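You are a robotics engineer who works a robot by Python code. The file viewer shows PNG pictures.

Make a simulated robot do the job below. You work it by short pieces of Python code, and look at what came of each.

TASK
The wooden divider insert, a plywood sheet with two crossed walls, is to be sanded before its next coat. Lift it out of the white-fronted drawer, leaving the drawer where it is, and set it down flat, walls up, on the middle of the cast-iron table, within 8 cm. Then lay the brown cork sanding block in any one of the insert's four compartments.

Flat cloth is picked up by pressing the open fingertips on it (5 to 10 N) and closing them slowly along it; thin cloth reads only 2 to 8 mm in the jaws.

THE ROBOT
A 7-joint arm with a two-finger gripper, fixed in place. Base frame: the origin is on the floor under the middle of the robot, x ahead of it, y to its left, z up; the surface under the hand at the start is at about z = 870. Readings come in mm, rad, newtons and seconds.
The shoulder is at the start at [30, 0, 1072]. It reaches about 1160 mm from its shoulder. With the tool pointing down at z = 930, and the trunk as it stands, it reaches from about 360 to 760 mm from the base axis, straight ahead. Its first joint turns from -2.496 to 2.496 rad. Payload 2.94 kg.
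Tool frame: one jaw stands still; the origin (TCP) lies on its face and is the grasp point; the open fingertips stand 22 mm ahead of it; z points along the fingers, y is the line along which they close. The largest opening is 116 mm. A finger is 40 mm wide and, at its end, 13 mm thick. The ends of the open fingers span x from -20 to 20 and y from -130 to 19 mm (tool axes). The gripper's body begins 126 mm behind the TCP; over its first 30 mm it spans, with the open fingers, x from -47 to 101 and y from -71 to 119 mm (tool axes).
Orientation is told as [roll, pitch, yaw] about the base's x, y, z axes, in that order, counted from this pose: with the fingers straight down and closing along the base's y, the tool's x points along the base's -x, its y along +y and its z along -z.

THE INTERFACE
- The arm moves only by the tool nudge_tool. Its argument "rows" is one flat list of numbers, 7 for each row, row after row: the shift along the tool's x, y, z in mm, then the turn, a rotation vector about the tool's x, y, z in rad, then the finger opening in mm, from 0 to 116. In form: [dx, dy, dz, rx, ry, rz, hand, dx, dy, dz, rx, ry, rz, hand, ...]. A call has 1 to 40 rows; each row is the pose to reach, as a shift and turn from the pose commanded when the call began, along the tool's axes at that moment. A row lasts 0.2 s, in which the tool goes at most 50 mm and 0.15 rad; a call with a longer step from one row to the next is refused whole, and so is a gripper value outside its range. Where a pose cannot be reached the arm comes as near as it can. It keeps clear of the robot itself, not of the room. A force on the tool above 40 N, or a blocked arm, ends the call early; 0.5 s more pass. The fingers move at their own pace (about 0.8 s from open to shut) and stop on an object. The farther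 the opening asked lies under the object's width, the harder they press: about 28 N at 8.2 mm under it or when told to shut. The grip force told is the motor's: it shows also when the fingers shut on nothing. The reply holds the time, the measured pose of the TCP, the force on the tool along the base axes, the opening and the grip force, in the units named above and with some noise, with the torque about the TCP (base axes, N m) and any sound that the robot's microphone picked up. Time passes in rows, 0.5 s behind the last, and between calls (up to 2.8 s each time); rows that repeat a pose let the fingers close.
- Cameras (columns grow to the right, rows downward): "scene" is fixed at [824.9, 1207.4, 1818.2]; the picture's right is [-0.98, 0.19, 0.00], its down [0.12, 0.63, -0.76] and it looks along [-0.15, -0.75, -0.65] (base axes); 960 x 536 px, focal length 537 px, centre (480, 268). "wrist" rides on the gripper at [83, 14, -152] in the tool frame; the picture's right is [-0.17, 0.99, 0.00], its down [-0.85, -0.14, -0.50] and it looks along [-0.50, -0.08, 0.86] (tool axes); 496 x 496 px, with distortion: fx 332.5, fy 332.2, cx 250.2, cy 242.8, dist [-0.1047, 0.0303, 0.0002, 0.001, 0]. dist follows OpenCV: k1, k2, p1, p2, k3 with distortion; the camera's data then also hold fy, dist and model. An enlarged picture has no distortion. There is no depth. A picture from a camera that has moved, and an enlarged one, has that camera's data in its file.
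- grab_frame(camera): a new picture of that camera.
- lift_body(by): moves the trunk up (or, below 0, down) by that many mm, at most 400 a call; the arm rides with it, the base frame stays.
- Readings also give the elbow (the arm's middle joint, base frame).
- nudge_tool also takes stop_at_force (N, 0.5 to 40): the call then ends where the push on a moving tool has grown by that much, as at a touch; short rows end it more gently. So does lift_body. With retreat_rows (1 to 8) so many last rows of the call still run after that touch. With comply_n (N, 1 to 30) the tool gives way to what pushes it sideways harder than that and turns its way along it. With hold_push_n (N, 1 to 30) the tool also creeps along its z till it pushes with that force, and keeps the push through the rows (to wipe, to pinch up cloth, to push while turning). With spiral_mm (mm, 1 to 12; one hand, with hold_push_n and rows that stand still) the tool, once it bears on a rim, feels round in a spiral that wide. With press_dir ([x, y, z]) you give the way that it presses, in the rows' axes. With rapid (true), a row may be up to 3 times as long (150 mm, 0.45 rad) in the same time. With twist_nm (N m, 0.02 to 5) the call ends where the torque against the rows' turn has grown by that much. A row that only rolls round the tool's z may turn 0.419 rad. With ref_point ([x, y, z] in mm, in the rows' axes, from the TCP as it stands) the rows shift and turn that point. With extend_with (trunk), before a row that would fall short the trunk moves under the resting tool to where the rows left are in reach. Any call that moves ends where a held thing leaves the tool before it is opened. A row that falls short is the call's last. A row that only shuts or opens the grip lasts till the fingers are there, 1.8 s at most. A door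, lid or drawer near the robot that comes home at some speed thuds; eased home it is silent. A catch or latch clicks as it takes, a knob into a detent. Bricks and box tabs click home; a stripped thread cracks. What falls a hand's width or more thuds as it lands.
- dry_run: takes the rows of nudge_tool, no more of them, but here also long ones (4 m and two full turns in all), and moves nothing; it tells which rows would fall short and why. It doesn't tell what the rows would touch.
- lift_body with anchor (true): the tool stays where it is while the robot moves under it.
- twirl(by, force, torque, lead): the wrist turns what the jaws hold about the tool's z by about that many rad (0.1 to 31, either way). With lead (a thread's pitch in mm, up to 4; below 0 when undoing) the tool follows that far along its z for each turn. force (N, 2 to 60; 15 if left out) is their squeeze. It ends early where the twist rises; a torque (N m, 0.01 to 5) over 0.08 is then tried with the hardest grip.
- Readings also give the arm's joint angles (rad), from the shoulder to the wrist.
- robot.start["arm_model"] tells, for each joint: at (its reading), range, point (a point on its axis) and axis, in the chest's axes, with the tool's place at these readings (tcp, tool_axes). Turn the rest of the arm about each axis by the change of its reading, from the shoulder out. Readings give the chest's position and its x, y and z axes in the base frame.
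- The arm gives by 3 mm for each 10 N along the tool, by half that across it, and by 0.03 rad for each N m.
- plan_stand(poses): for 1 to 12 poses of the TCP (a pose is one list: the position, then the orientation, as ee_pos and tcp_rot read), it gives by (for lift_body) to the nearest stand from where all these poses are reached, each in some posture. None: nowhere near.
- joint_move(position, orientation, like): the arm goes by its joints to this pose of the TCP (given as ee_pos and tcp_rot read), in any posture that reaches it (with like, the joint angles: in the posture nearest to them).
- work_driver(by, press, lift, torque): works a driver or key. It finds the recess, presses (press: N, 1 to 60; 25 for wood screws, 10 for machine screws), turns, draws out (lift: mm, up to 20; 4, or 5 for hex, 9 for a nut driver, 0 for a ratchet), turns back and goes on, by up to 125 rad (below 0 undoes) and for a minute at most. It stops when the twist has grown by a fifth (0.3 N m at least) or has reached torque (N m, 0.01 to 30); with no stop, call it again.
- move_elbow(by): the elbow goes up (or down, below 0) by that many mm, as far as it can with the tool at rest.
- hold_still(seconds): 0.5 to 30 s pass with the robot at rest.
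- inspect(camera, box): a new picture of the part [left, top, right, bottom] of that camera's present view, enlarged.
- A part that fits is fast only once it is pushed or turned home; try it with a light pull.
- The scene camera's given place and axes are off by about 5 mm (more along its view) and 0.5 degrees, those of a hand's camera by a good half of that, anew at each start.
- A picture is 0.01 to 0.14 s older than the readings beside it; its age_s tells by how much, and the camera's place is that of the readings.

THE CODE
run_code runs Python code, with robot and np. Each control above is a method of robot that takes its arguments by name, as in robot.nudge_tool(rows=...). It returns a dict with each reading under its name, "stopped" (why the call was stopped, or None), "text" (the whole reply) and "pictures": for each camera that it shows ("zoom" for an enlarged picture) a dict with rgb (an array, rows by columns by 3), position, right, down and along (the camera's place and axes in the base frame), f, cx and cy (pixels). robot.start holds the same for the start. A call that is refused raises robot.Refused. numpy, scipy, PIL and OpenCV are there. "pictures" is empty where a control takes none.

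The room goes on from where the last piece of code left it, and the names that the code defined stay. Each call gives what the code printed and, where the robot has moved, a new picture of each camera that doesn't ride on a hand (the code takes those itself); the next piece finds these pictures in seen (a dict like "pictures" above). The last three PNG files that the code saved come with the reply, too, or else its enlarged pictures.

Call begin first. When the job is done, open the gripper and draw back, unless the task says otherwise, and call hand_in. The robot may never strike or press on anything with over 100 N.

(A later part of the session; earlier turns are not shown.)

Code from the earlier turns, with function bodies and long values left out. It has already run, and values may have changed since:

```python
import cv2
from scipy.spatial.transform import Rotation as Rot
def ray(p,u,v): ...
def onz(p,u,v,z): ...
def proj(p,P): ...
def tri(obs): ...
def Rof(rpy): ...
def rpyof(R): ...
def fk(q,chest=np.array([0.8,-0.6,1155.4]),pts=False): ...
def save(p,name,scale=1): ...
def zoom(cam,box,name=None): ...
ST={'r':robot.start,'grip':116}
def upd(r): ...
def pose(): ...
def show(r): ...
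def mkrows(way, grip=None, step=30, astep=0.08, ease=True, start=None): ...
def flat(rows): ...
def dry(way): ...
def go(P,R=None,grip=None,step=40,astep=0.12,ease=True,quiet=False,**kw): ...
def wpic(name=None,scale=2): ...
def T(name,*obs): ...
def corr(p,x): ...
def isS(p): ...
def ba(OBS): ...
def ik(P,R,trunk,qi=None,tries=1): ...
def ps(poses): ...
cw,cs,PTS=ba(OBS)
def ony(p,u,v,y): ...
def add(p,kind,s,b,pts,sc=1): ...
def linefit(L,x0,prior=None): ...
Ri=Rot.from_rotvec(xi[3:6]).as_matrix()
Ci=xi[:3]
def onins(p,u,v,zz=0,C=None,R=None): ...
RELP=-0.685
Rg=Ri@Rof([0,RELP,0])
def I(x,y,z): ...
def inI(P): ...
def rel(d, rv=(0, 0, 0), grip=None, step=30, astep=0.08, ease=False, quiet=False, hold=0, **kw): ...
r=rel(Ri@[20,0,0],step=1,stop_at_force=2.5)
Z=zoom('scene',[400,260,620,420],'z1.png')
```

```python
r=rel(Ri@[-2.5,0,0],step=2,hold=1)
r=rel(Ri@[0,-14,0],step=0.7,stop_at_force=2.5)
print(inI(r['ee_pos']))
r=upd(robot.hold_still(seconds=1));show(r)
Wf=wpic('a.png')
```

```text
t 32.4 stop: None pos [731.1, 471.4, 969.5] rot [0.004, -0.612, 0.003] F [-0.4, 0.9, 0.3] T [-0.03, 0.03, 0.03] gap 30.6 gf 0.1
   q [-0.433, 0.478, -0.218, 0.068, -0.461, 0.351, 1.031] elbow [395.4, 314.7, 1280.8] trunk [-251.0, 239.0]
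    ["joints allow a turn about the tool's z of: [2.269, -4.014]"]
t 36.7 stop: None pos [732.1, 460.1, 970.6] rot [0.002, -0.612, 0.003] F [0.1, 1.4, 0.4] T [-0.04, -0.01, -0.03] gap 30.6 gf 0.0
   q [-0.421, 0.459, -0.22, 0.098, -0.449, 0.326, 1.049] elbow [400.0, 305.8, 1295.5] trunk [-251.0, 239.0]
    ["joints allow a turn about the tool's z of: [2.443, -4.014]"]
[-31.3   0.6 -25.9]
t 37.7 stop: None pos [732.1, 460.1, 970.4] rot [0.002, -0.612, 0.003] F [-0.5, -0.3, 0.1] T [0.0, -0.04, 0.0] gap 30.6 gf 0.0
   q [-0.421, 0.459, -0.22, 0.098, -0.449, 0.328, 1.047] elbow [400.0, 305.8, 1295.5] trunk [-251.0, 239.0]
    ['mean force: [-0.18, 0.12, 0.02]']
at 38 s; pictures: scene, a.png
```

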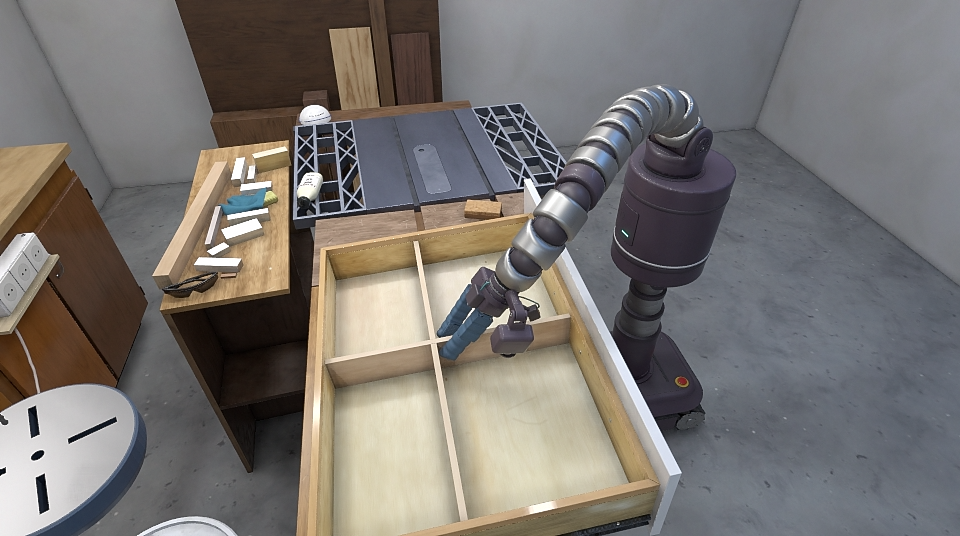

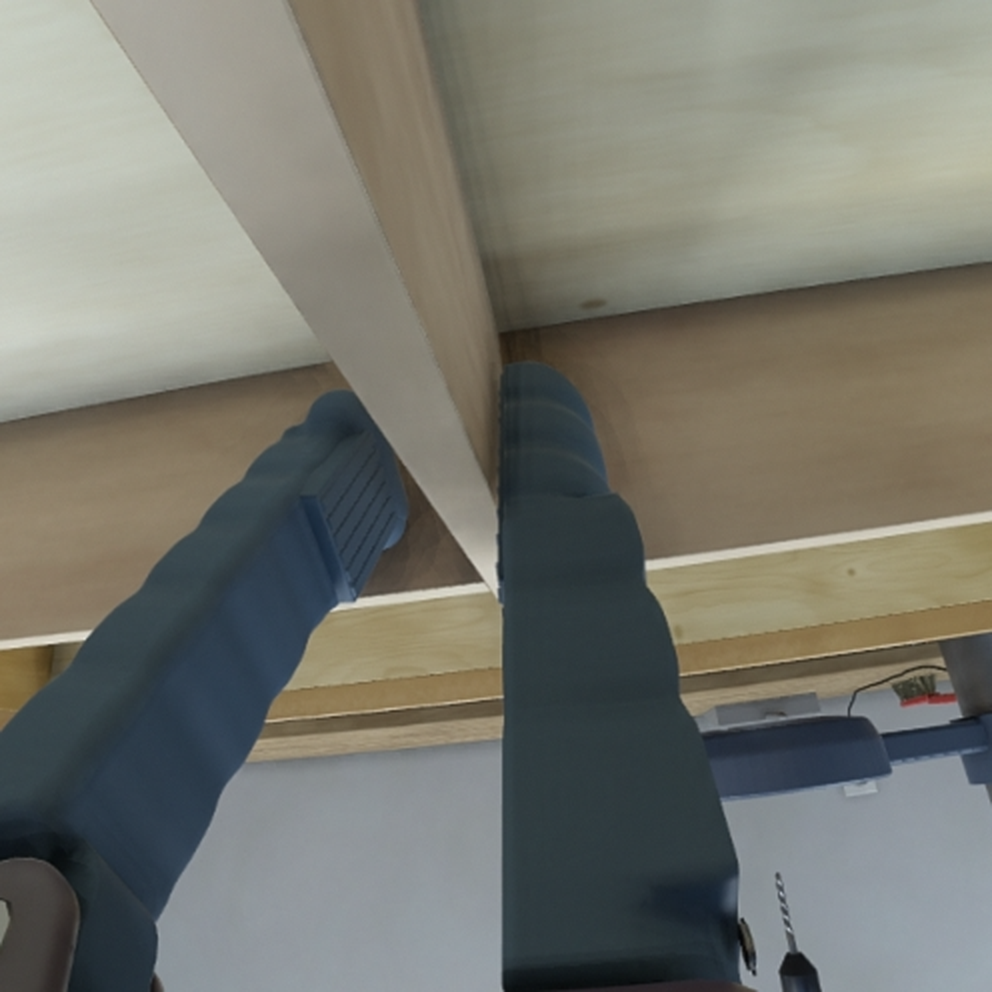

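```python
Z2=zoom('scene',[400,260,620,420],'z1.png')
def shift(a,b,box):
    l,t,r_,bt=box
    A=cv2.cvtColor(a['rgb'],cv2.COLOR_RGB2GRAY)[t:bt,l:r_].astype(np.float32);B=cv2.cvtColor(b['rgb'],cv2.COLOR_RGB2GRAY)[t:bt,l:r_].astype(np.float32)
    return cv2.phaseCorrelate(A,B,cv2.createHanningWindow(A.shape[::-1],cv2.CV_32F))
print(shift(Z,Z2,(150,200,240,420)),shift(Z,Z2,(640,150,720,320)))
for p in (Wf,corr(Wf,cw)):
    print([onins(p,u/2,v/2,0) for u,v in [(90,0),(287,0),(483,582),(490,500)]],onins(p,250,166,-81.8),onins(p,208,0,-81.8))
    P,R=pose(); print('pad edge',[proj(p,P+R@np.array(a))*2 for a in ([20,0,22],[20,0,-15],[-20,0,-15])])
Zw=zoom('wrist',[200,140,320,320],'z2.png')
```

```text
((-0.00017096319779597025, 0.5293919253673778), 0.9362501554135924) ((-0.06405730693143852, 0.024104769910266555), 0.9780931125746833)
[array([-174.4,   -7.7,    0. ]), array([-171.8,    2.8,    0. ]), array([-22.3,  -8. ,   0. ]), array([-84.4,   2.5,   0. ])] [-14.    4.4 -81.8] [-121.7    2.7  -81.8]
pad edge [array([488.5, 374.2]), array([486.3, 431.1]), array([513.1, 568.3])]
[array([-168.9,   -7.2,    0. ]), array([-166.1,    4.5,    0. ]), array([-3.6, -7.5,  0. ]), array([-70.5,   4.1,   0. ])] [ -5.9   6.3 -81.8] [-116.4    4.7  -81.8]
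pad edge [array([477.3, 358.7]), array([471.8, 412.1]), array([500.4, 553. ])]
at 38 s; pictures: z1.png, z2.png
```

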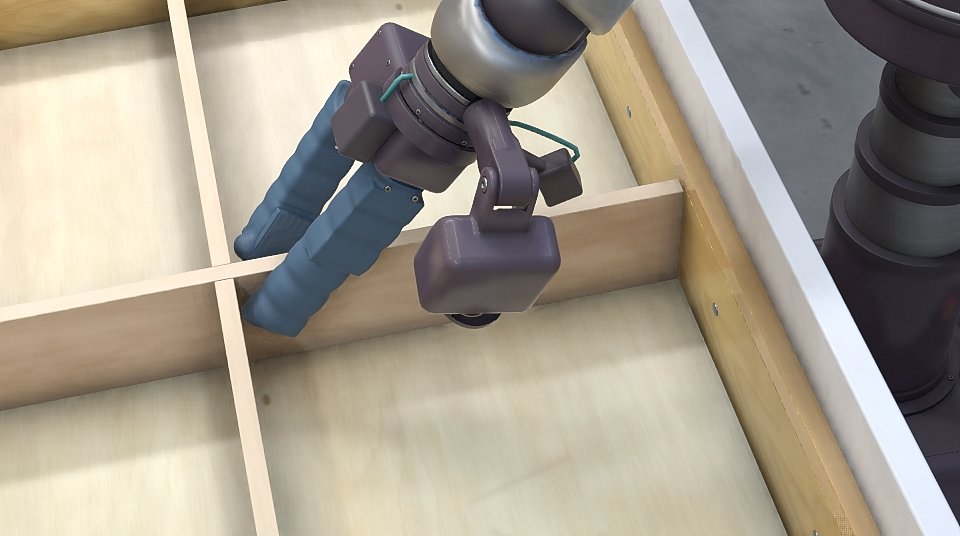

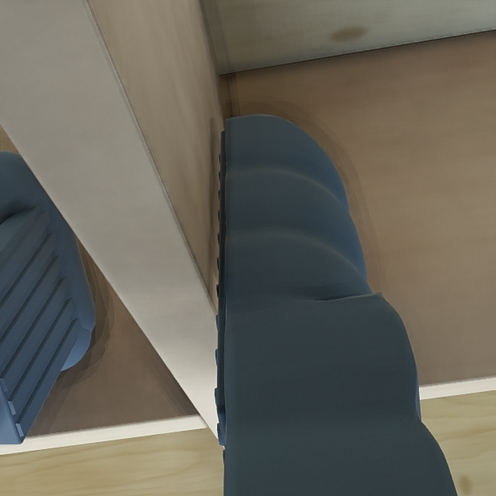

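```python
r=rel(Ri@[-1,-7,0],step=0.5,stop_at_force=2.5)
print(inI(r['ee_pos']))
r=upd(robot.hold_still(seconds=1));show(r)
Z3=zoom('scene',[400,260,620,420]);print(shift(Z,Z3,(150,200,240,420)))
```

```text
t 39.1 stop: stopped in row 4: the force on the tool changed by as much as was asked; the commanded pose now lies on the row's line, as far along as the tool got pos [730.5, 460.7, 968.6] rot [0.0, -0.612, 0.003] F [-0.1, 0.3, -0.5] T [-0.04, 0.01, 0.0] gap 30.6 gf 0.0
   q [-0.421, 0.459, -0.22, 0.098, -0.449, 0.328, 1.051] elbow [400.0, 305.8, 1295.5] trunk [-251.0, 239.0]
    ["joints allow a turn about the tool's z of: [2.443, -4.014]", "stopped in row 4: the force on the tool changed by as much as was asked; the commanded pose now lies on the row's line, as far along as the tool got"]
[-32.7   1.2 -28. ]
t 40.1 stop: None pos [730.6, 460.7, 968.6] rot [0.0, -0.612, 0.003] F [0.0, 0.1, -0.2] T [0.0, 0.0, -0.06] gap 30.6 gf 0.0
   q [-0.421, 0.459, -0.22, 0.098, -0.45, 0.328, 1.051] elbow [400.0, 305.8, 1295.5] trunk [-251.0, 239.0]
    ['mean force: [-0.39, 1.48, -0.13]']
((-0.04609257587382842, 0.6141394678698475), 0.9460457493346415)
at 40 s; pictures: scene, 197_zoom.png
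```

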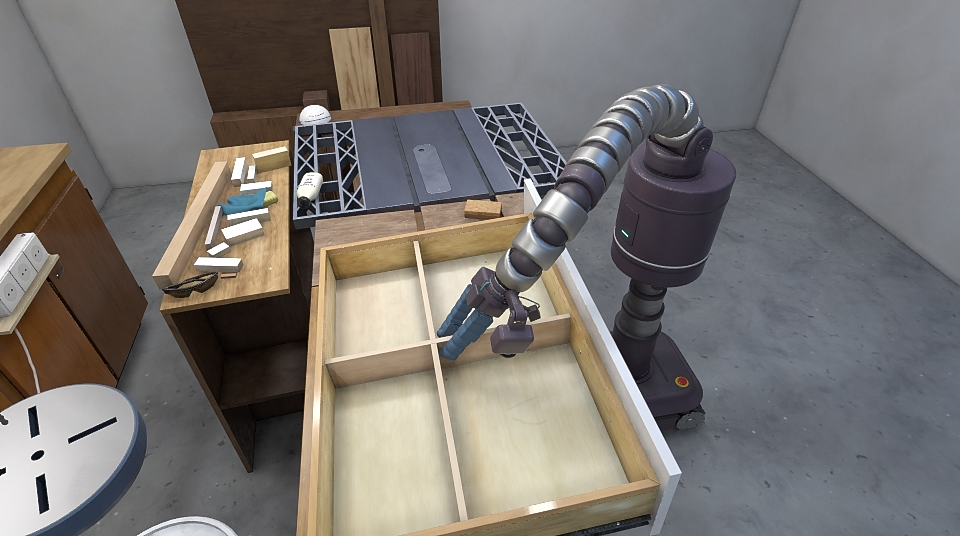

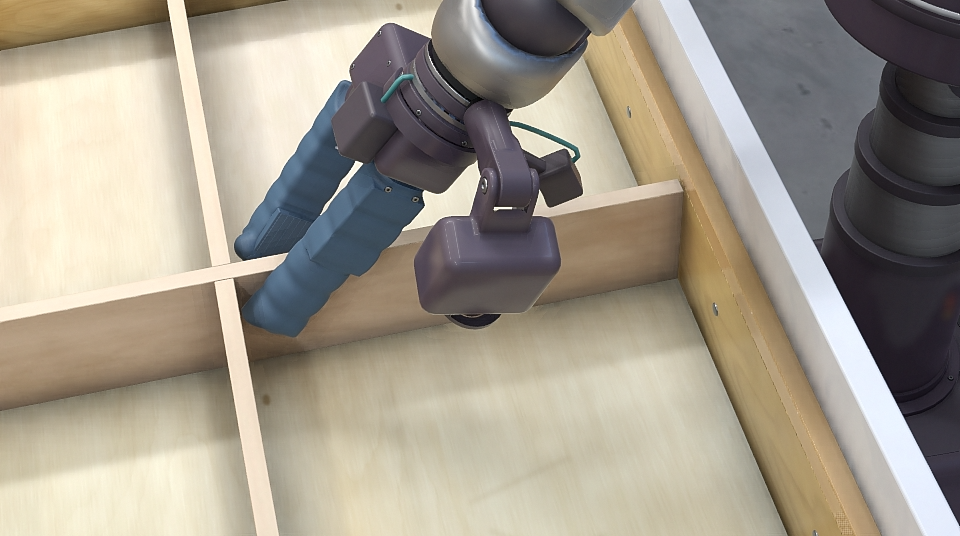

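```python
def still(n=5,grip=None,**kw):
    if grip is not None: ST['grip']=grip
    r=upd(robot.nudge_tool(rows=[0,0,0,0,0,0,ST['grip']]*n,**kw));show(r);return r
ST['grip']=0
r=upd(robot.nudge_tool(rows=flat([[0,0,0,0,0,0,g] for g in (24,18,13,8,0,0,0,0)])));show(r)
r=upd(robot.hold_still(seconds=1));show(r)
Pg0,Rg0=pose()
Wg=wpic('a.png');Z4=zoom('scene',[400,260,620,420],'z1.png');print(shift(Z,Z4,(150,200,240,420)))
Sg=robot.grab_frame(camera='scene')['pictures']['scene']
```

```text
t 42.7 stop: None pos [730.8, 460.2, 968.2] rot [-0.002, -0.608, 0.001] F [1.3, -0.1, -0.1] T [0.04, 0.56, -0.17] gap 11.5 gf 27.5
   q [-0.422, 0.463, -0.22, 0.091, -0.45, 0.335, 1.044] elbow [398.2, 307.4, 1292.5] trunk [-251.0, 239.0]
    ['mean force: [0.32, 1.52, 0.53]', "joints allow a turn about the tool's z of: [2.443, -4.014]"]
t 43.7 stop: None pos [730.8, 460.3, 968.2] rot [-0.004, -0.608, 0.001] F [-1.3, -3.0, 0.3] T [-0.16, -0.47, -0.62] gap 11.5 gf 27.4
   q [-0.422, 0.463, -0.22, 0.091, -0.45, 0.335, 1.042] elbow [400.0, 310.8, 1290.0] trunk [-251.0, 239.0]
    ['mean force: [-0.72, -1.98, 1.21]']
((0.22956025724314344, 0.400625053476773), 0.9368935780466339)
at 44 s; pictures: scene, a.png, z1.png
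```

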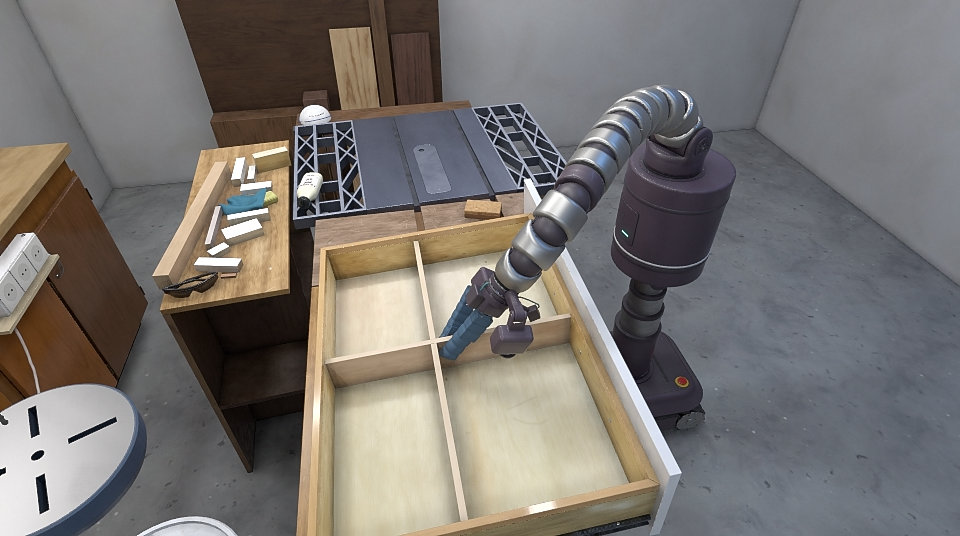

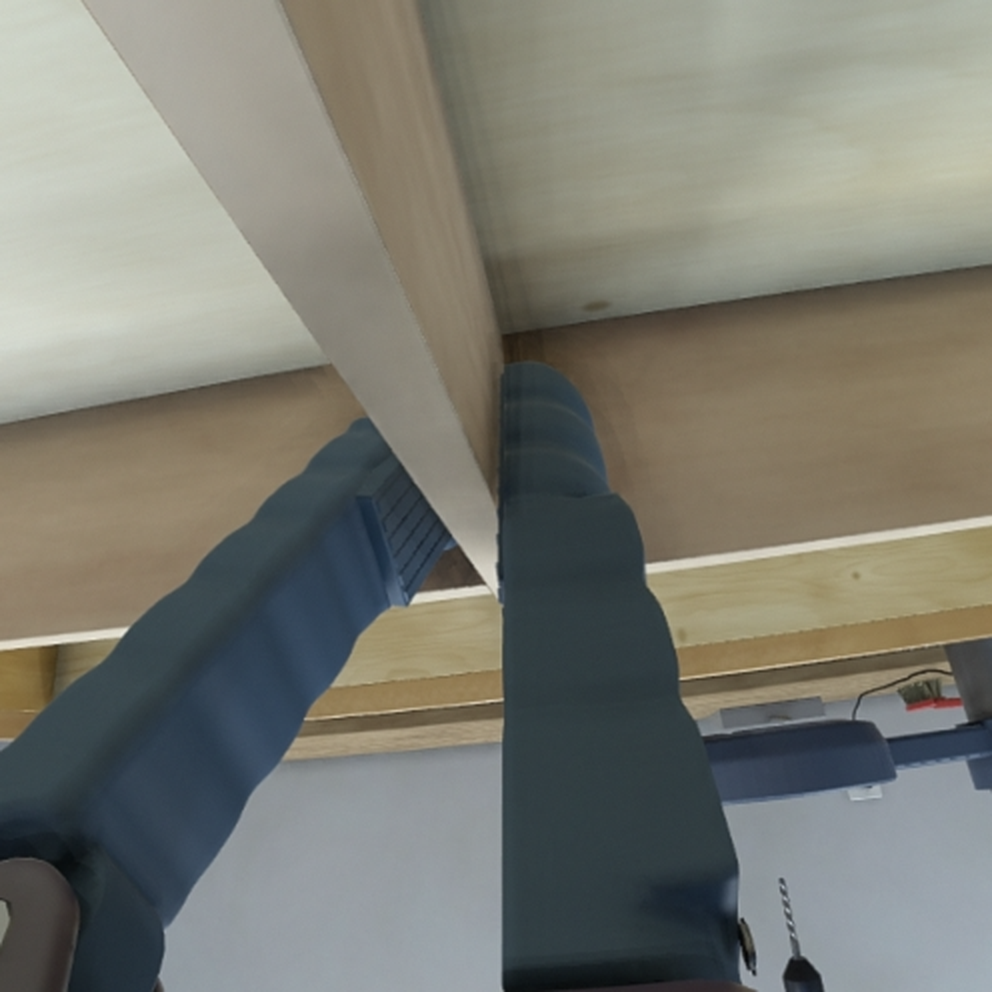

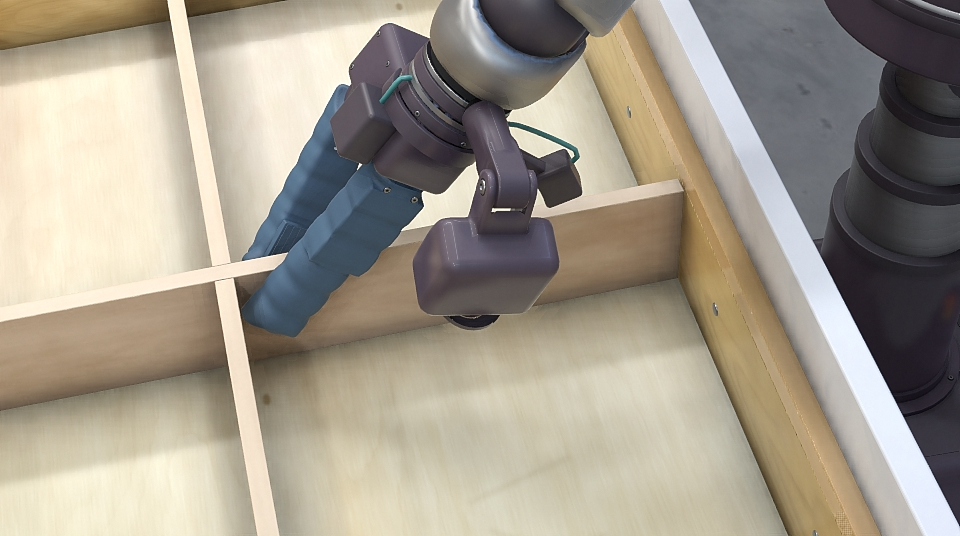

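```python
nrm=Ri[:,2]
r=rel(nrm*18,step=1.5,stop_at_force=30)
for i in range(2):
    r=upd(robot.hold_still(seconds=1));show(r)
Wh=wpic('a.png');Z5=zoom('scene',[300,170,700,536],'z1.png')
```

```text
t 46.7 stop: None pos [733.0, 459.7, 987.4] rot [0.003, -0.61, 0.005] F [1.0, 1.2, 1.0] T [-0.11, 0.1, -0.32] gap 11.9 gf 13.9
   q [-0.419, 0.454, -0.22, 0.091, -0.429, 0.34, 1.021] elbow [398.3, 303.0, 1306.5] trunk [-251.0, 239.0]
    ["joints allow a turn about the tool's z of: [2.443, -4.014]"]
t 47.7 stop: None pos [733.0, 459.5, 987.3] rot [0.0, -0.61, 0.001] F [3.4, -2.1, 0.4] T [-0.16, -0.22, -0.42] gap 11.7 gf 28.1
   q [-0.421, 0.456, -0.22, 0.087, -0.431, 0.344, 1.021] elbow [400.8, 308.0, 1304.6] trunk [-251.0, 239.0]
    ['mean force: [1.49, -0.88, 0.22]']
t 48.7 stop: None pos [733.0, 459.5, 987.3] rot [0.0, -0.61, 0.001] F [2.4, -0.9, 0.0] T [0.0, 0.16, -0.12] gap 11.7 gf 27.7
   q [-0.421, 0.456, -0.218, 0.087, -0.429, 0.344, 1.019] elbow [398.4, 308.3, 1301.0] trunk [-251.0, 239.0]
    ['mean force: [1.9, -1.6, 0.52]']
at 49 s; pictures: scene, a.png, z1.png
```

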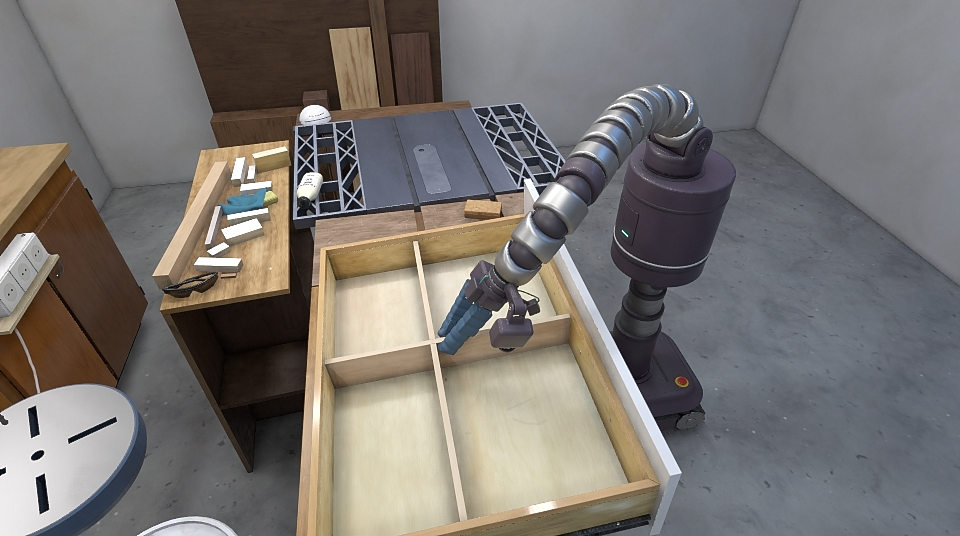

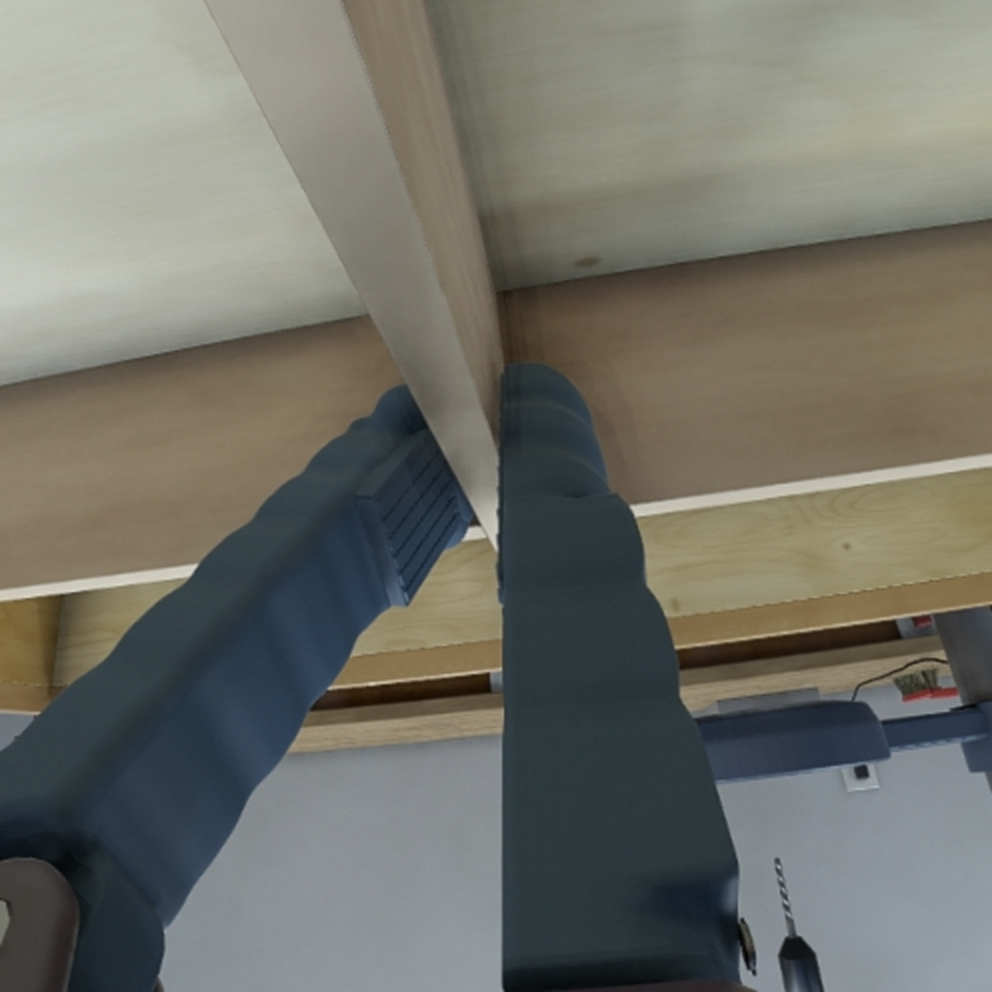

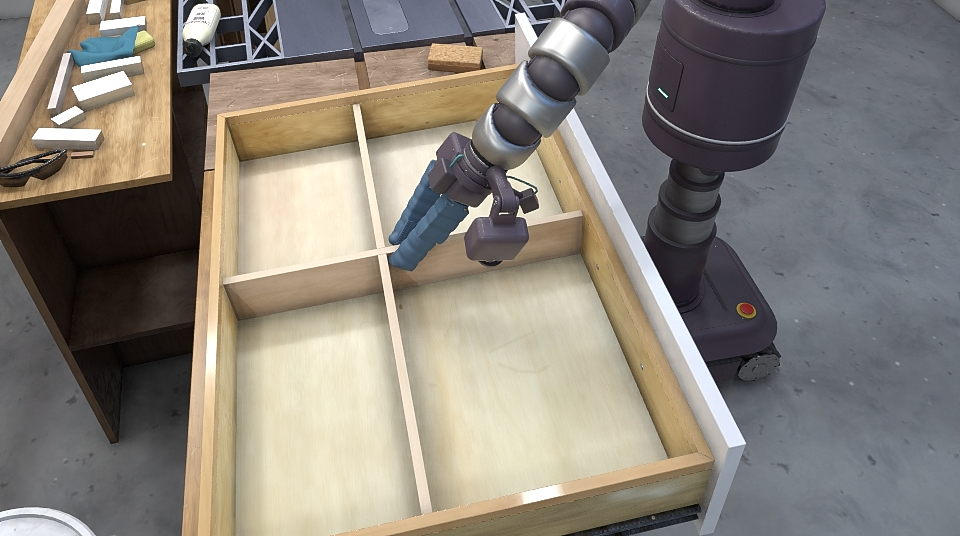

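```python
def brief(r): print(r['time'],r['ee_pos'],r['tcp_rot'],'F',r['contact_force'],'T',r['wrist_torque'],r['finger_gap'],r['grip_force'],r.get('mean force'),r['stopped'])
for i in range(8): brief(upd(robot.hold_still(seconds=0.5)))
zoom('wrist',[150,170,290,320],'z1.png');zoom('scene',[420,310,490,370],'z2.png');
```

```text
49.2 [733.0, 459.5, 987.2] [0.0, -0.61, 0.001] F [1.7, -2.5, 1.0] T [-0.01, 0.33, 0.04] 11.7 27.7 [2.36, -1.35, 0.2] None
49.7 [733.0, 459.5, 987.2] [0.0, -0.61, 0.001] F [2.5, -2.7, 0.3] T [-0.01, 0.17, -0.11] 11.7 27.8 [2.29, -1.66, 0.02] None
50.2 [733.0, 459.5, 987.2] [0.0, -0.61, 0.001] F [2.2, -1.4, 0.8] T [0.01, 0.37, 0.08] 11.7 27.8 [2.53, -1.7, 0.44] None
50.8 [733.0, 459.5, 987.2] [0.0, -0.61, 0.001] F [2.2, -1.9, 0.0] T [-0.05, 0.15, -0.09] 11.7 27.8 [2.26, -1.75, 0.44] None
51.3 [733.0, 459.5, 987.2] [0.0, -0.61, 0.001] F [1.9, -2.2, 0.4] T [-0.01, 0.36, -0.03] 11.7 27.6 [2.1, -1.66, 0.18] None
51.8 [733.0, 459.5, 987.2] [0.0, -0.61, 0.001] F [2.0, -2.0, 0.6] T [0.03, 0.14, -0.09] 11.7 28.3 [2.11, -1.61, 0.4] None
52.3 [733.0, 459.6, 987.2] [0.0, -0.61, 0.001] F [2.3, -1.9, 0.4] T [-0.01, 0.35, 0.01] 11.7 28.1 [2.29, -1.27, 0.16] None
52.8 [733.0, 459.6, 987.2] [0.0, -0.61, 0.001] F [2.3, -1.8, -0.5] T [-0.05, 0.17, -0.15] 11.7 28.0 [2.18, -1.93, 0.1] None
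at 53 s; pictures: scene, z1.png, z2.png
```

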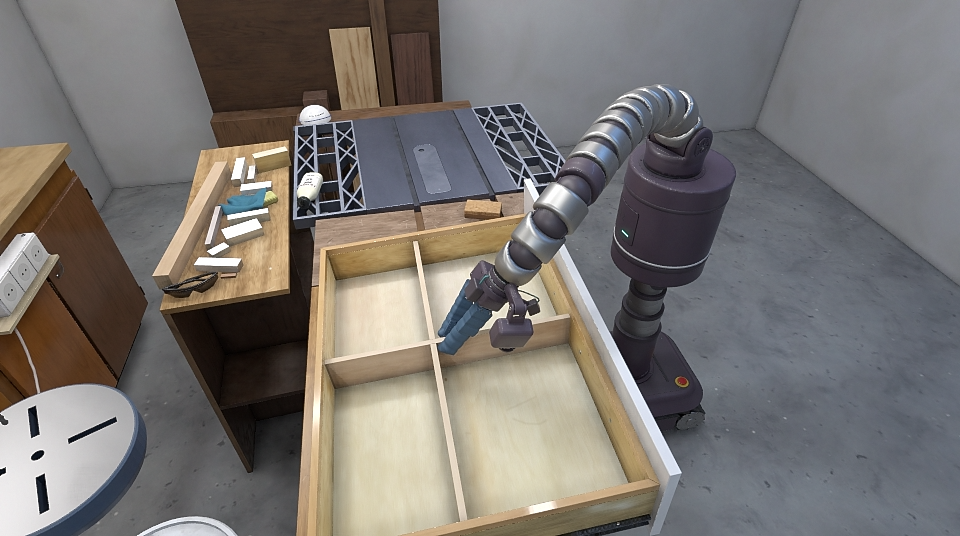

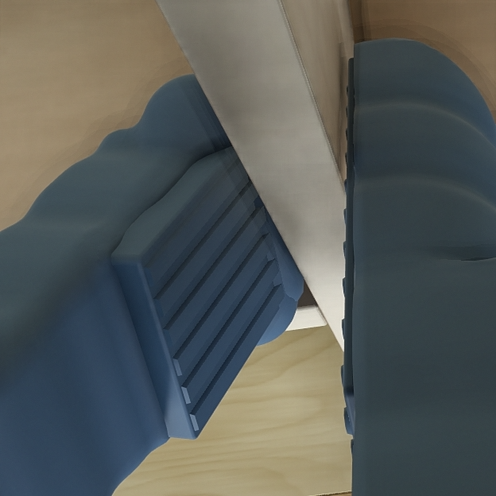

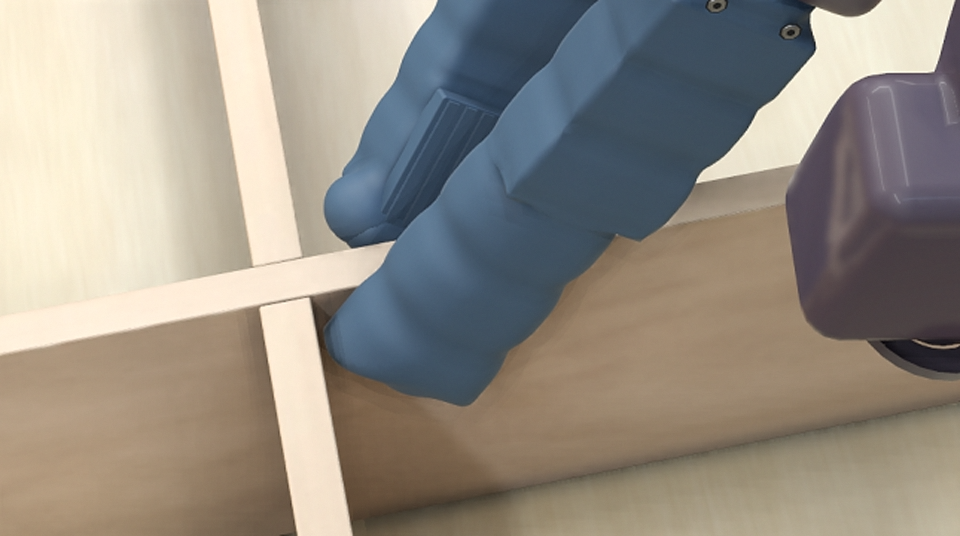

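```python
still(4,grip=26)
r=rel([0,1.5,0]+Ri@[-3,0,0],step=3,quiet=True)
P,R=pose()
r=go(I(-35,2.5,-31),Rg,step=5,ease=False,stop_at_force=4)
r=rel(Ri@[0,-5,0],step=0.5,stop_at_force=2.0)
for g in (9,6,3):
    print('grip',g); ST['grip']=g
    upd(robot.nudge_tool(rows=[0,0,0,0,0,0,g]*4))
    for i in range(4): brief(upd(robot.hold_still(seconds=0.5)))
```

```text
t 53.9 stop: None pos [732.5, 459.8, 988.3] rot [-0.001, -0.609, 0.01] F [0.6, -0.3, -0.4] T [0.04, -0.04, 0.02] gap 25.7 gf 0.0
   q [-0.421, 0.454, -0.22, 0.089, -0.424, 0.342, 1.011] elbow [399.3, 303.5, 1304.3] trunk [-251.0, 239.0]
    ['mean force: [0.16, -0.46, 0.05]', "joints allow a turn about the tool's z of: [2.443, -4.014]"]
t 56.1 stop: None pos [727.5, 462.9, 966.5] rot [-0.005, -0.616, 0.006] F [0.4, 0.2, 0.9] T [0.01, -0.01, -0.02] gap 25.7 gf 0.1
   q [-0.422, 0.464, -0.227, 0.094, -0.466, 0.332, 1.066] elbow [395.2, 311.6, 1288.9] trunk [-251.0, 239.0]
    ["joints allow a turn about the tool's z of: [1.92, -4.014]"]
t 58.2 stop: stopped in row 8: the force on the tool changed by as much as was asked; the commanded pose now lies on the row's line, as far along as the tool got pos [728.8, 460.1, 965.0] rot [-0.003, -0.614, 0.004] F [-0.7, 0.8, -0.2] T [-0.03, 0.0, -0.01] gap 25.7 gf 0.0
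   q [-0.419, 0.461, -0.227, 0.099, -0.464, 0.326, 1.07] elbow [397.8, 309.8, 1290.7] trunk [-251.0, 239.0]
    ["joints allow a turn about the tool's z of: [1.92, -4.014]", "stopped in row 8: the force on the tool changed by as much as was asked; the commanded pose now lies on the row's line, as far along as the tool got"]
grip 9
59.9 [728.8, 460.0, 964.9] [0.0, -0.613, 0.0] F [-0.8, 0.0, -0.1] T [-0.08, 0.04, 0.18] 11.4 11.1 [0.17, 0.08, 0.41] None
60.4 [728.8, 460.0, 964.9] [0.0, -0.613, 0.0] F [0.7, -1.2, 0.3] T [-0.1, 0.13, 0.11] 11.4 11.4 [0.42, -0.39, 0.37] None
61.0 [728.8, 460.0, 964.9] [0.0, -0.613, 0.0] F [-0.2, -0.9, -0.4] T [-0.12, -0.04, 0.18] 11.4 10.9 [0.77, -0.52, 0.54] None
61.5 [728.8, 460.0, 964.9] [0.0, -0.613, 0.0] F [0.8, -1.1, 0.9] T [-0.14, 0.15, 0.14] 11.4 11.4 [0.66, -0.18, 0.81] None
grip 6
62.9 [728.7, 459.9, 964.9] [-0.002, -0.612, 0.001] F [0.7, -2.2, 1.6] T [-0.32, -0.04, -0.04] 11.4 16.7 [-0.15, -1.07, 0.56] None
63.4 [728.6, 459.8, 964.9] [-0.002, -0.612, 0.001] F [-0.2, -1.3, 0.7] T [0.3, 0.14, 0.39] 11.4 16.6 [0.02, -1.01, 0.96] None
63.9 [728.6, 459.9, 964.9] [-0.002, -0.612, 0.001] F [-1.0, -1.7, 2.2] T [0.14, 0.18, 0.23] 11.4 17.4 [-0.07, -1.77, 0.45] None
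64.5 [728.6, 459.9, 964.9] [-0.002, -0.612, 0.001] F [0.6, 0.5, -0.2] T [0.11, -0.07, -0.04] 11.4 17.1 [-0.37, -1.61, 0.58] None
grip 3
66.0 [728.5, 459.9, 964.9] [-0.002, -0.612, 0.0] F [0.5, -0.3, -0.2] T [0.21, -0.11, 0.16] 11.4 17.2 [-0.67, -1.52, 0.72] None
66.5 [728.5, 459.8, 964.9] [-0.002, -0.612, 0.001] F [-0.1, -1.6, 0.4] T [-0.1, 0.13, -0.06] 11.4 17.2 [-1.04, -2.07, 0.77] None
67.0 [728.5, 459.9, 964.9] [-0.002, -0.612, 0.001] F [-3.7, -3.8, 0.8] T [0.19, -0.2, 0.1] 11.4 16.8 [-1.82, -1.71, 0.51] None
67.5 [728.6, 459.8, 964.9] [-0.002, -0.612, 0.0] F [-2.4, -0.2, -0.3] T [0.28, 0.21, 0.36] 11.4 17.0 [-2.76, -1.55, 0.61] None
at 67 s; pictures: scene
```

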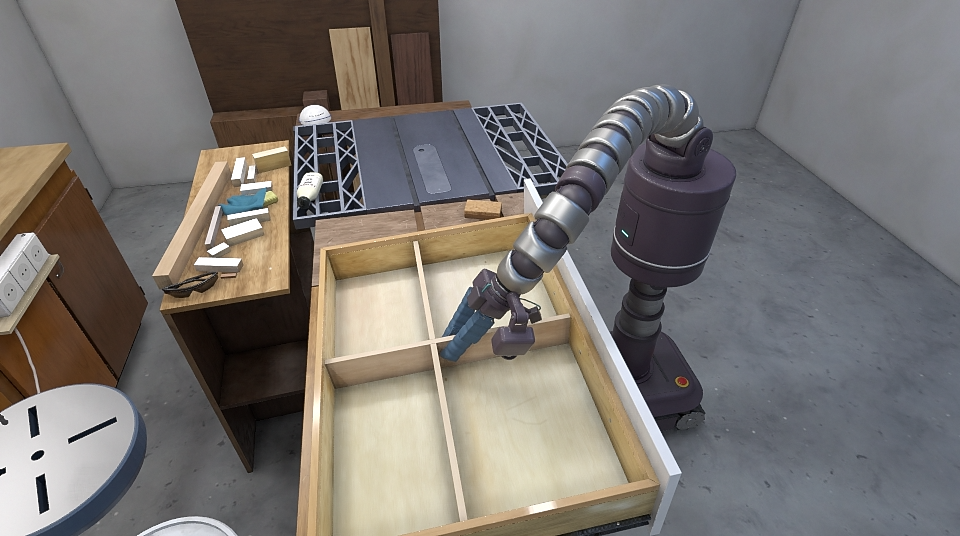

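```python
ST['grip']=0
brief(upd(robot.nudge_tool(rows=[0,0,0,0,0,0,0]*4)))
for i in range(3): brief(upd(robot.hold_still(seconds=0.5)))
Wg=wpic('a.png')
for i in range(4):
    brief(rel(nrm*3,step=3,quiet=True))
brief(upd(robot.hold_still(seconds=0.5)))
Wh=wpic('b.png')
```

```text
68.4 [729.1, 458.6, 963.9] [-0.002, -0.612, 0.0] F [-1.0, -0.6, 0.0] T [-0.29, -0.4, -0.5] 11.4 17.1 [-2.39, -1.11, 0.89] None
69.0 [729.2, 458.7, 963.9] [-0.003, -0.612, 0.0] F [-3.1, -1.7, 0.9] T [0.21, -0.01, 0.0] 11.4 17.2 [-2.18, -1.41, 0.28] None
69.5 [729.2, 458.7, 963.9] [-0.002, -0.612, 0.0] F [-2.2, -0.8, 0.6] T [-0.63, -0.33, -0.65] 11.4 17.1 [-2.53, -1.5, 0.02] None
70.0 [729.2, 458.7, 963.9] [-0.002, -0.612, 0.0] F [-4.2, -4.1, 0.1] T [0.09, 0.0, 0.22] 11.4 17.2 [-2.2, -1.62, 0.33] None
70.4 [729.2, 458.1, 963.9] [-0.002, -0.612, 0.0] F [-1.1, -3.2, -6.1] T [0.06, -0.05, 0.04] 11.4 17.0 None None
71.2 [728.8, 460.7, 966.5] [0.0, -0.61, 0.001] F [-0.4, -1.6, -14.0] T [0.24, 0.09, 0.14] 11.9 17.3 None None
72.2 [729.6, 461.1, 969.9] [-0.003, -0.613, 0.002] F [-3.9, -1.4, -16.3] T [-0.06, -0.05, -0.04] 11.5 28.3 None None
72.8 [730.2, 460.7, 972.5] [-0.002, -0.607, -0.001] F [-3.0, -0.4, -17.9] T [0.12, 0.09, 0.05] 11.5 27.9 None None
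73.3 [730.2, 460.8, 972.5] [-0.005, -0.609, 0.003] F [-2.7, -0.5, -18.8] T [-0.05, 0.07, 0.02] 11.5 28.1 [-3.14, 0.25, -17.37] None
at 73 s; pictures: scene, a.png, b.png
```

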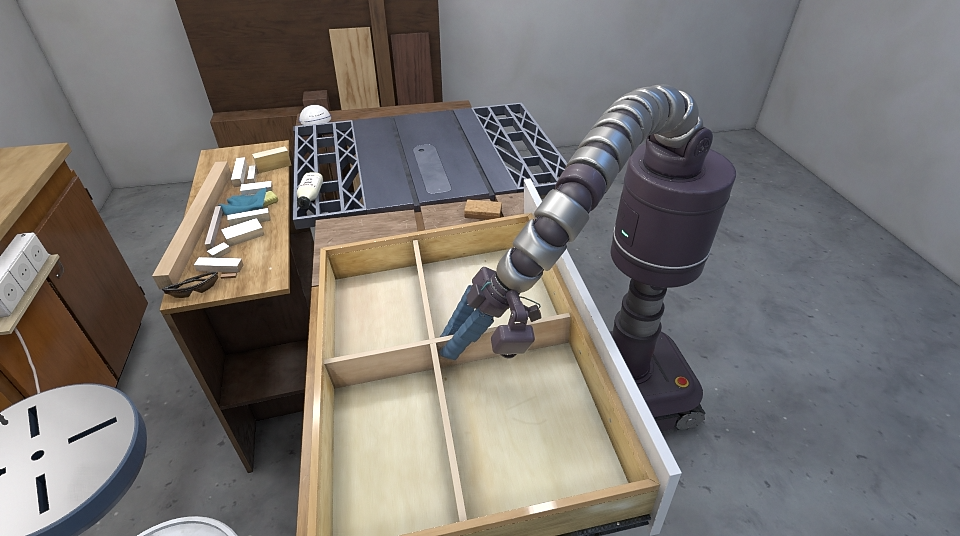

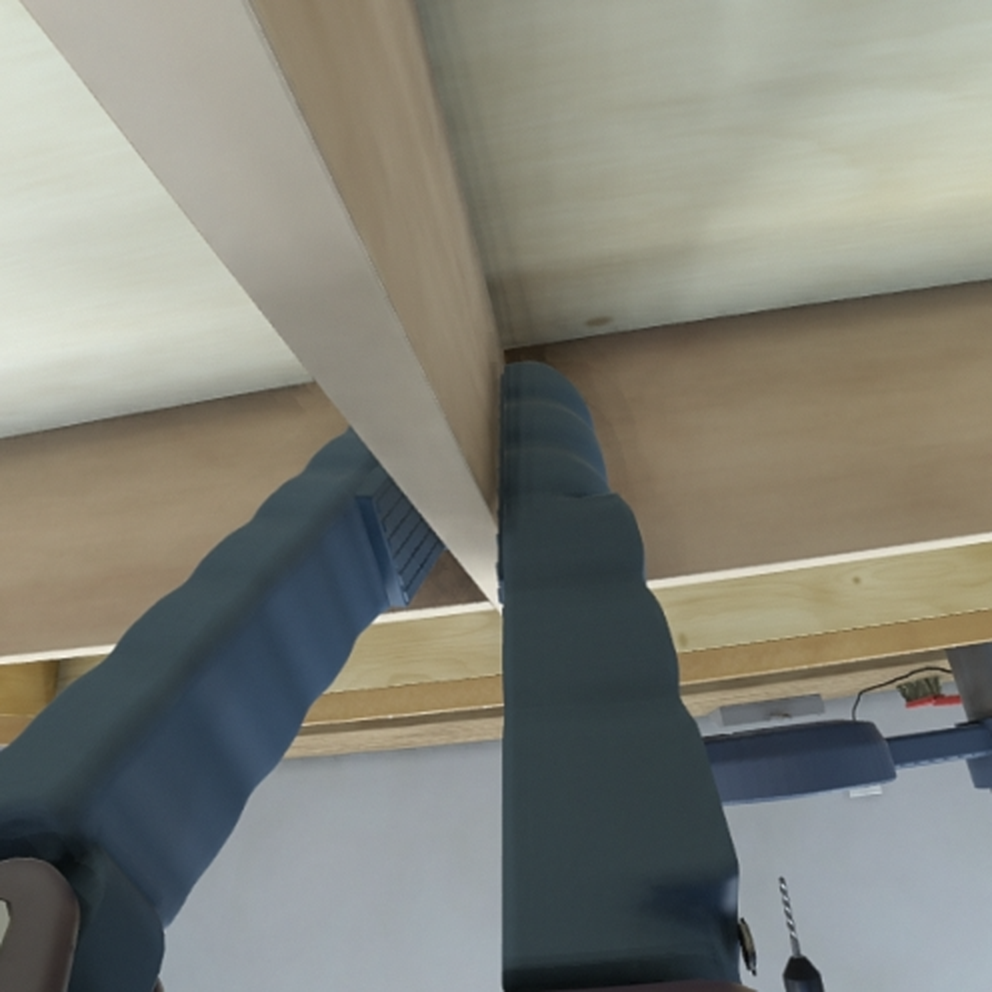

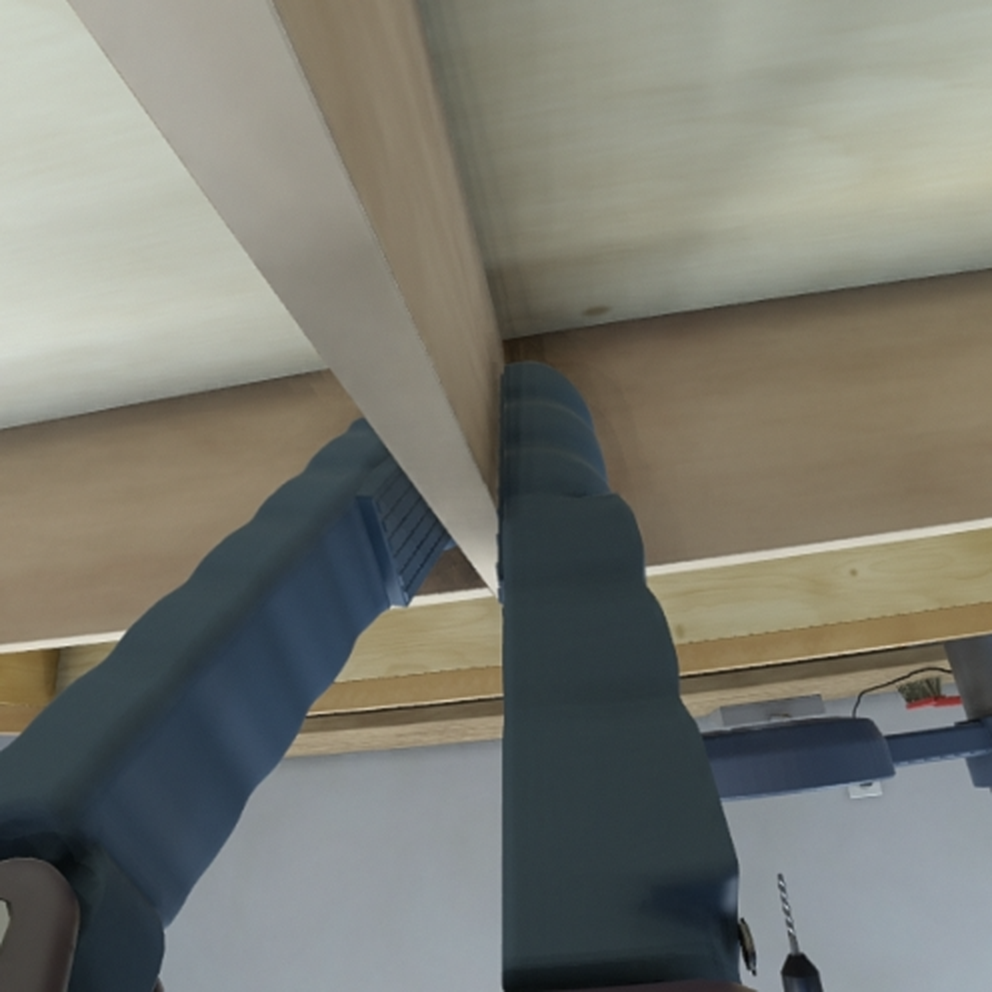

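```python
def slip(a,b):
    out=[]
    for box in ((320,120,480,200),(325,240,490,300),(10,160,150,240),(30,0,150,100)):
        (dx,dy),c=shift(a,b,box); out.append((round(dx,1),round(dy,1)))
    return out
print('since grip',slip(Wg,Wh))
for i in range(4):
    brief(upd(robot.hold_still(seconds=1.5))); Wi=wpic(); print(slip(Wh,Wi))
Z6=zoom('scene',[300,170,700,536],'z1.png')
for b in ((330,90,400,160),(210,250,280,320),(530,190,600,280),(390,440,460,530)): print(shift(Z5,Z6,b))
```

```text
since grip [(-0.6, -4.9), (-1.3, -3.9), (13.3, -6.8), (0.2, -0.2)]
74.8 [729.4, 459.7, 971.9] [-0.01, -0.609, 0.006] F [-4.7, -0.5, -16.3] T [-0.11, 0.0, 0.07] 11.5 28.3 [-3.25, -0.18, -17.46] None
[(-0.4, -0.1), (-0.0, -0.5), (0.0, 0.1), (0.1, -0.2)]
76.3 [729.4, 460.0, 972.0] [-0.009, -0.613, 0.006] F [-2.1, 0.4, -16.5] T [0.19, 0.12, 0.33] 11.5 27.3 [-3.75, -0.19, -16.75] None
[(-1.0, 0.0), (0.0, -0.6), (-0.1, -0.0), (-0.2, -0.6)]
77.8 [729.5, 459.9, 972.0] [-0.011, -0.613, 0.006] F [-2.0, 1.3, -16.8] T [-0.33, 0.1, -0.29] 11.5 27.7 [-3.5, 0.31, -16.64] None
[(-1.1, -0.0), (-0.0, -0.7), (-0.4, 0.1), (0.4, -0.7)]
79.3 [729.5, 459.9, 972.1] [-0.011, -0.613, 0.006] F [-2.6, 1.2, -17.5] T [-0.18, 0.26, 0.08] 11.5 27.5 [-3.71, -0.07, -16.48] None
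[(-3.6, 0.4), (0.0, -0.8), (-1.4, 0.1), (0.4, -0.9)]
((-0.6873545059604567, -1.250186581560662), 0.5915284524729223)
((-0.7996496133613178, -1.1824049664438334), 0.8800286496127093)
((0.1941298857724476, -0.9534110288825417), 0.613174859388375)
((-0.5802304187461047, 0.02884557136496113), 0.8524296525083942)
at 79 s; pictures: scene, z1.png
```

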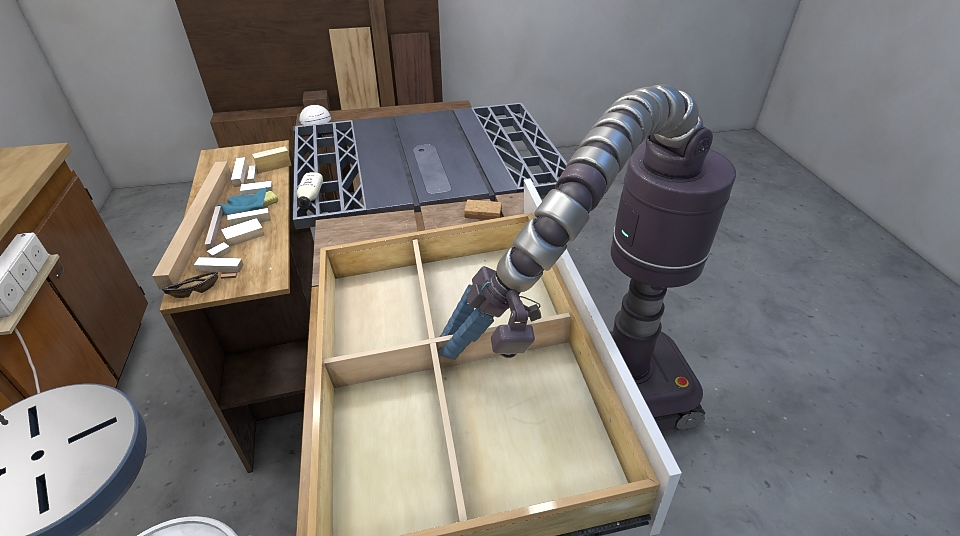

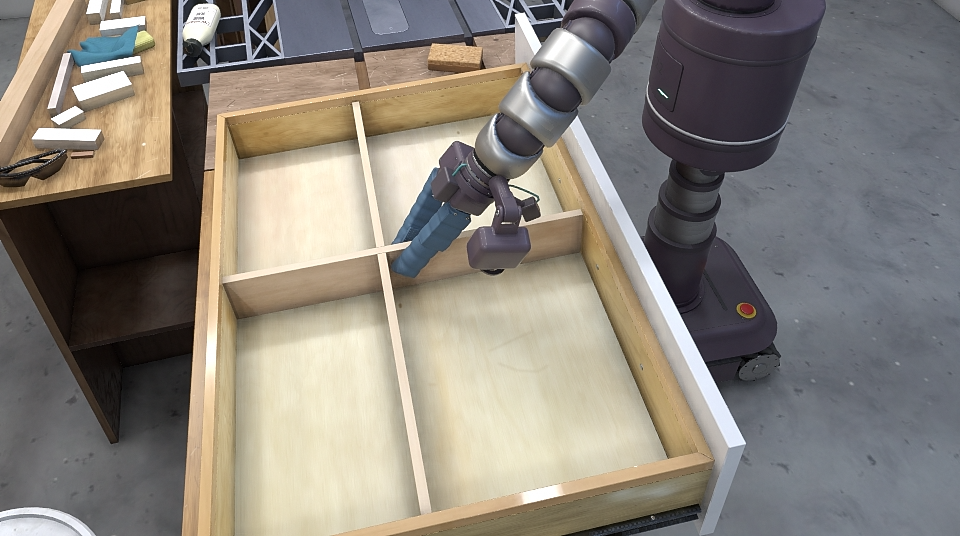

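```python
Wh=wpic()
for i in range(3):
    brief(rel(nrm*4+np.array([-0.5,0,0]),step=2,quiet=True)); print(slip(Wh,wpic()))
for i in range(3):
    brief(upd(robot.hold_still(seconds=1.0))); Wi=wpic(); print(slip(Wh,Wi))
save(Wi,'a.png',2)
Z6=zoom('scene',[300,170,700,536],'z1.png')
for b in ((330,90,400,160),(210,250,280,320),(530,190,600,280),(390,440,460,530)): print(shift(Z5,Z6,b))
```

```text
80.1 [730.1, 459.8, 976.5] [-0.012, -0.608, 0.007] F [-4.9, -1.0, -17.4] T [-0.16, 0.14, 0.05] 11.5 27.9 None None
[(-0.4, -0.0), (-0.0, -1.3), (-1.1, 0.0), (-0.2, -0.3)]
80.9 [730.7, 459.0, 979.9] [-0.013, -0.608, 0.007] F [-3.8, 0.4, -17.7] T [-0.12, 0.26, -0.08] 11.5 27.5 None None
[(-7.8, 0.5), (-0.9, -4.0), (-6.9, -0.1), (-0.4, -0.2)]
81.7 [730.1, 458.9, 984.5] [-0.012, -0.608, 0.007] F [-0.8, -0.2, -18.1] T [-0.16, -0.02, 0.0] 11.5 28.0 None None
[(-10.5, 1.2), (-2.0, -8.8), (-13.6, 0.4), (0.3, 7.7)]
82.7 [729.0, 461.0, 983.7] [-0.012, -0.609, 0.007] F [-2.6, -2.2, -20.4] T [0.13, -0.46, -0.02] 11.5 27.9 [-0.65, 0.03, -17.42] None
[(-10.2, -0.7), (-0.9, -7.3), (0.4, -3.1), (-7.2, 4.8)]
83.7 [730.5, 459.6, 984.7] [-0.01, -0.61, 0.001] F [-1.0, 0.7, -15.8] T [-0.23, 0.34, -0.03] 11.5 28.1 [-0.04, -0.04, -17.56] None
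[(6.8, -5.1), (-1.9, -9.9), (8.4, -3.3), (0.5, -4.4)]
84.7 [729.9, 460.3, 985.0] [-0.006, -0.608, 0.004] F [2.2, -0.5, -18.9] T [-0.09, -0.16, -0.17] 11.5 27.7 [-0.54, -0.09, -17.24] None
[(4.8, -6.1), (-1.9, -8.8), (-2.8, -2.7), (6.7, 1.1)]
((-0.42168365640443284, -6.4446531199073505), 0.6356898608766957)
((-1.433295665777763, -4.711939676693717), 0.5956634838639954)
((0.5617958041645821, -6.92208426239641), 0.4183847294913398)
((-0.8227119255439206, 0.12869249691869555), 0.8172558011832061)
at 85 s; pictures: scene, a.png, z1.png
```

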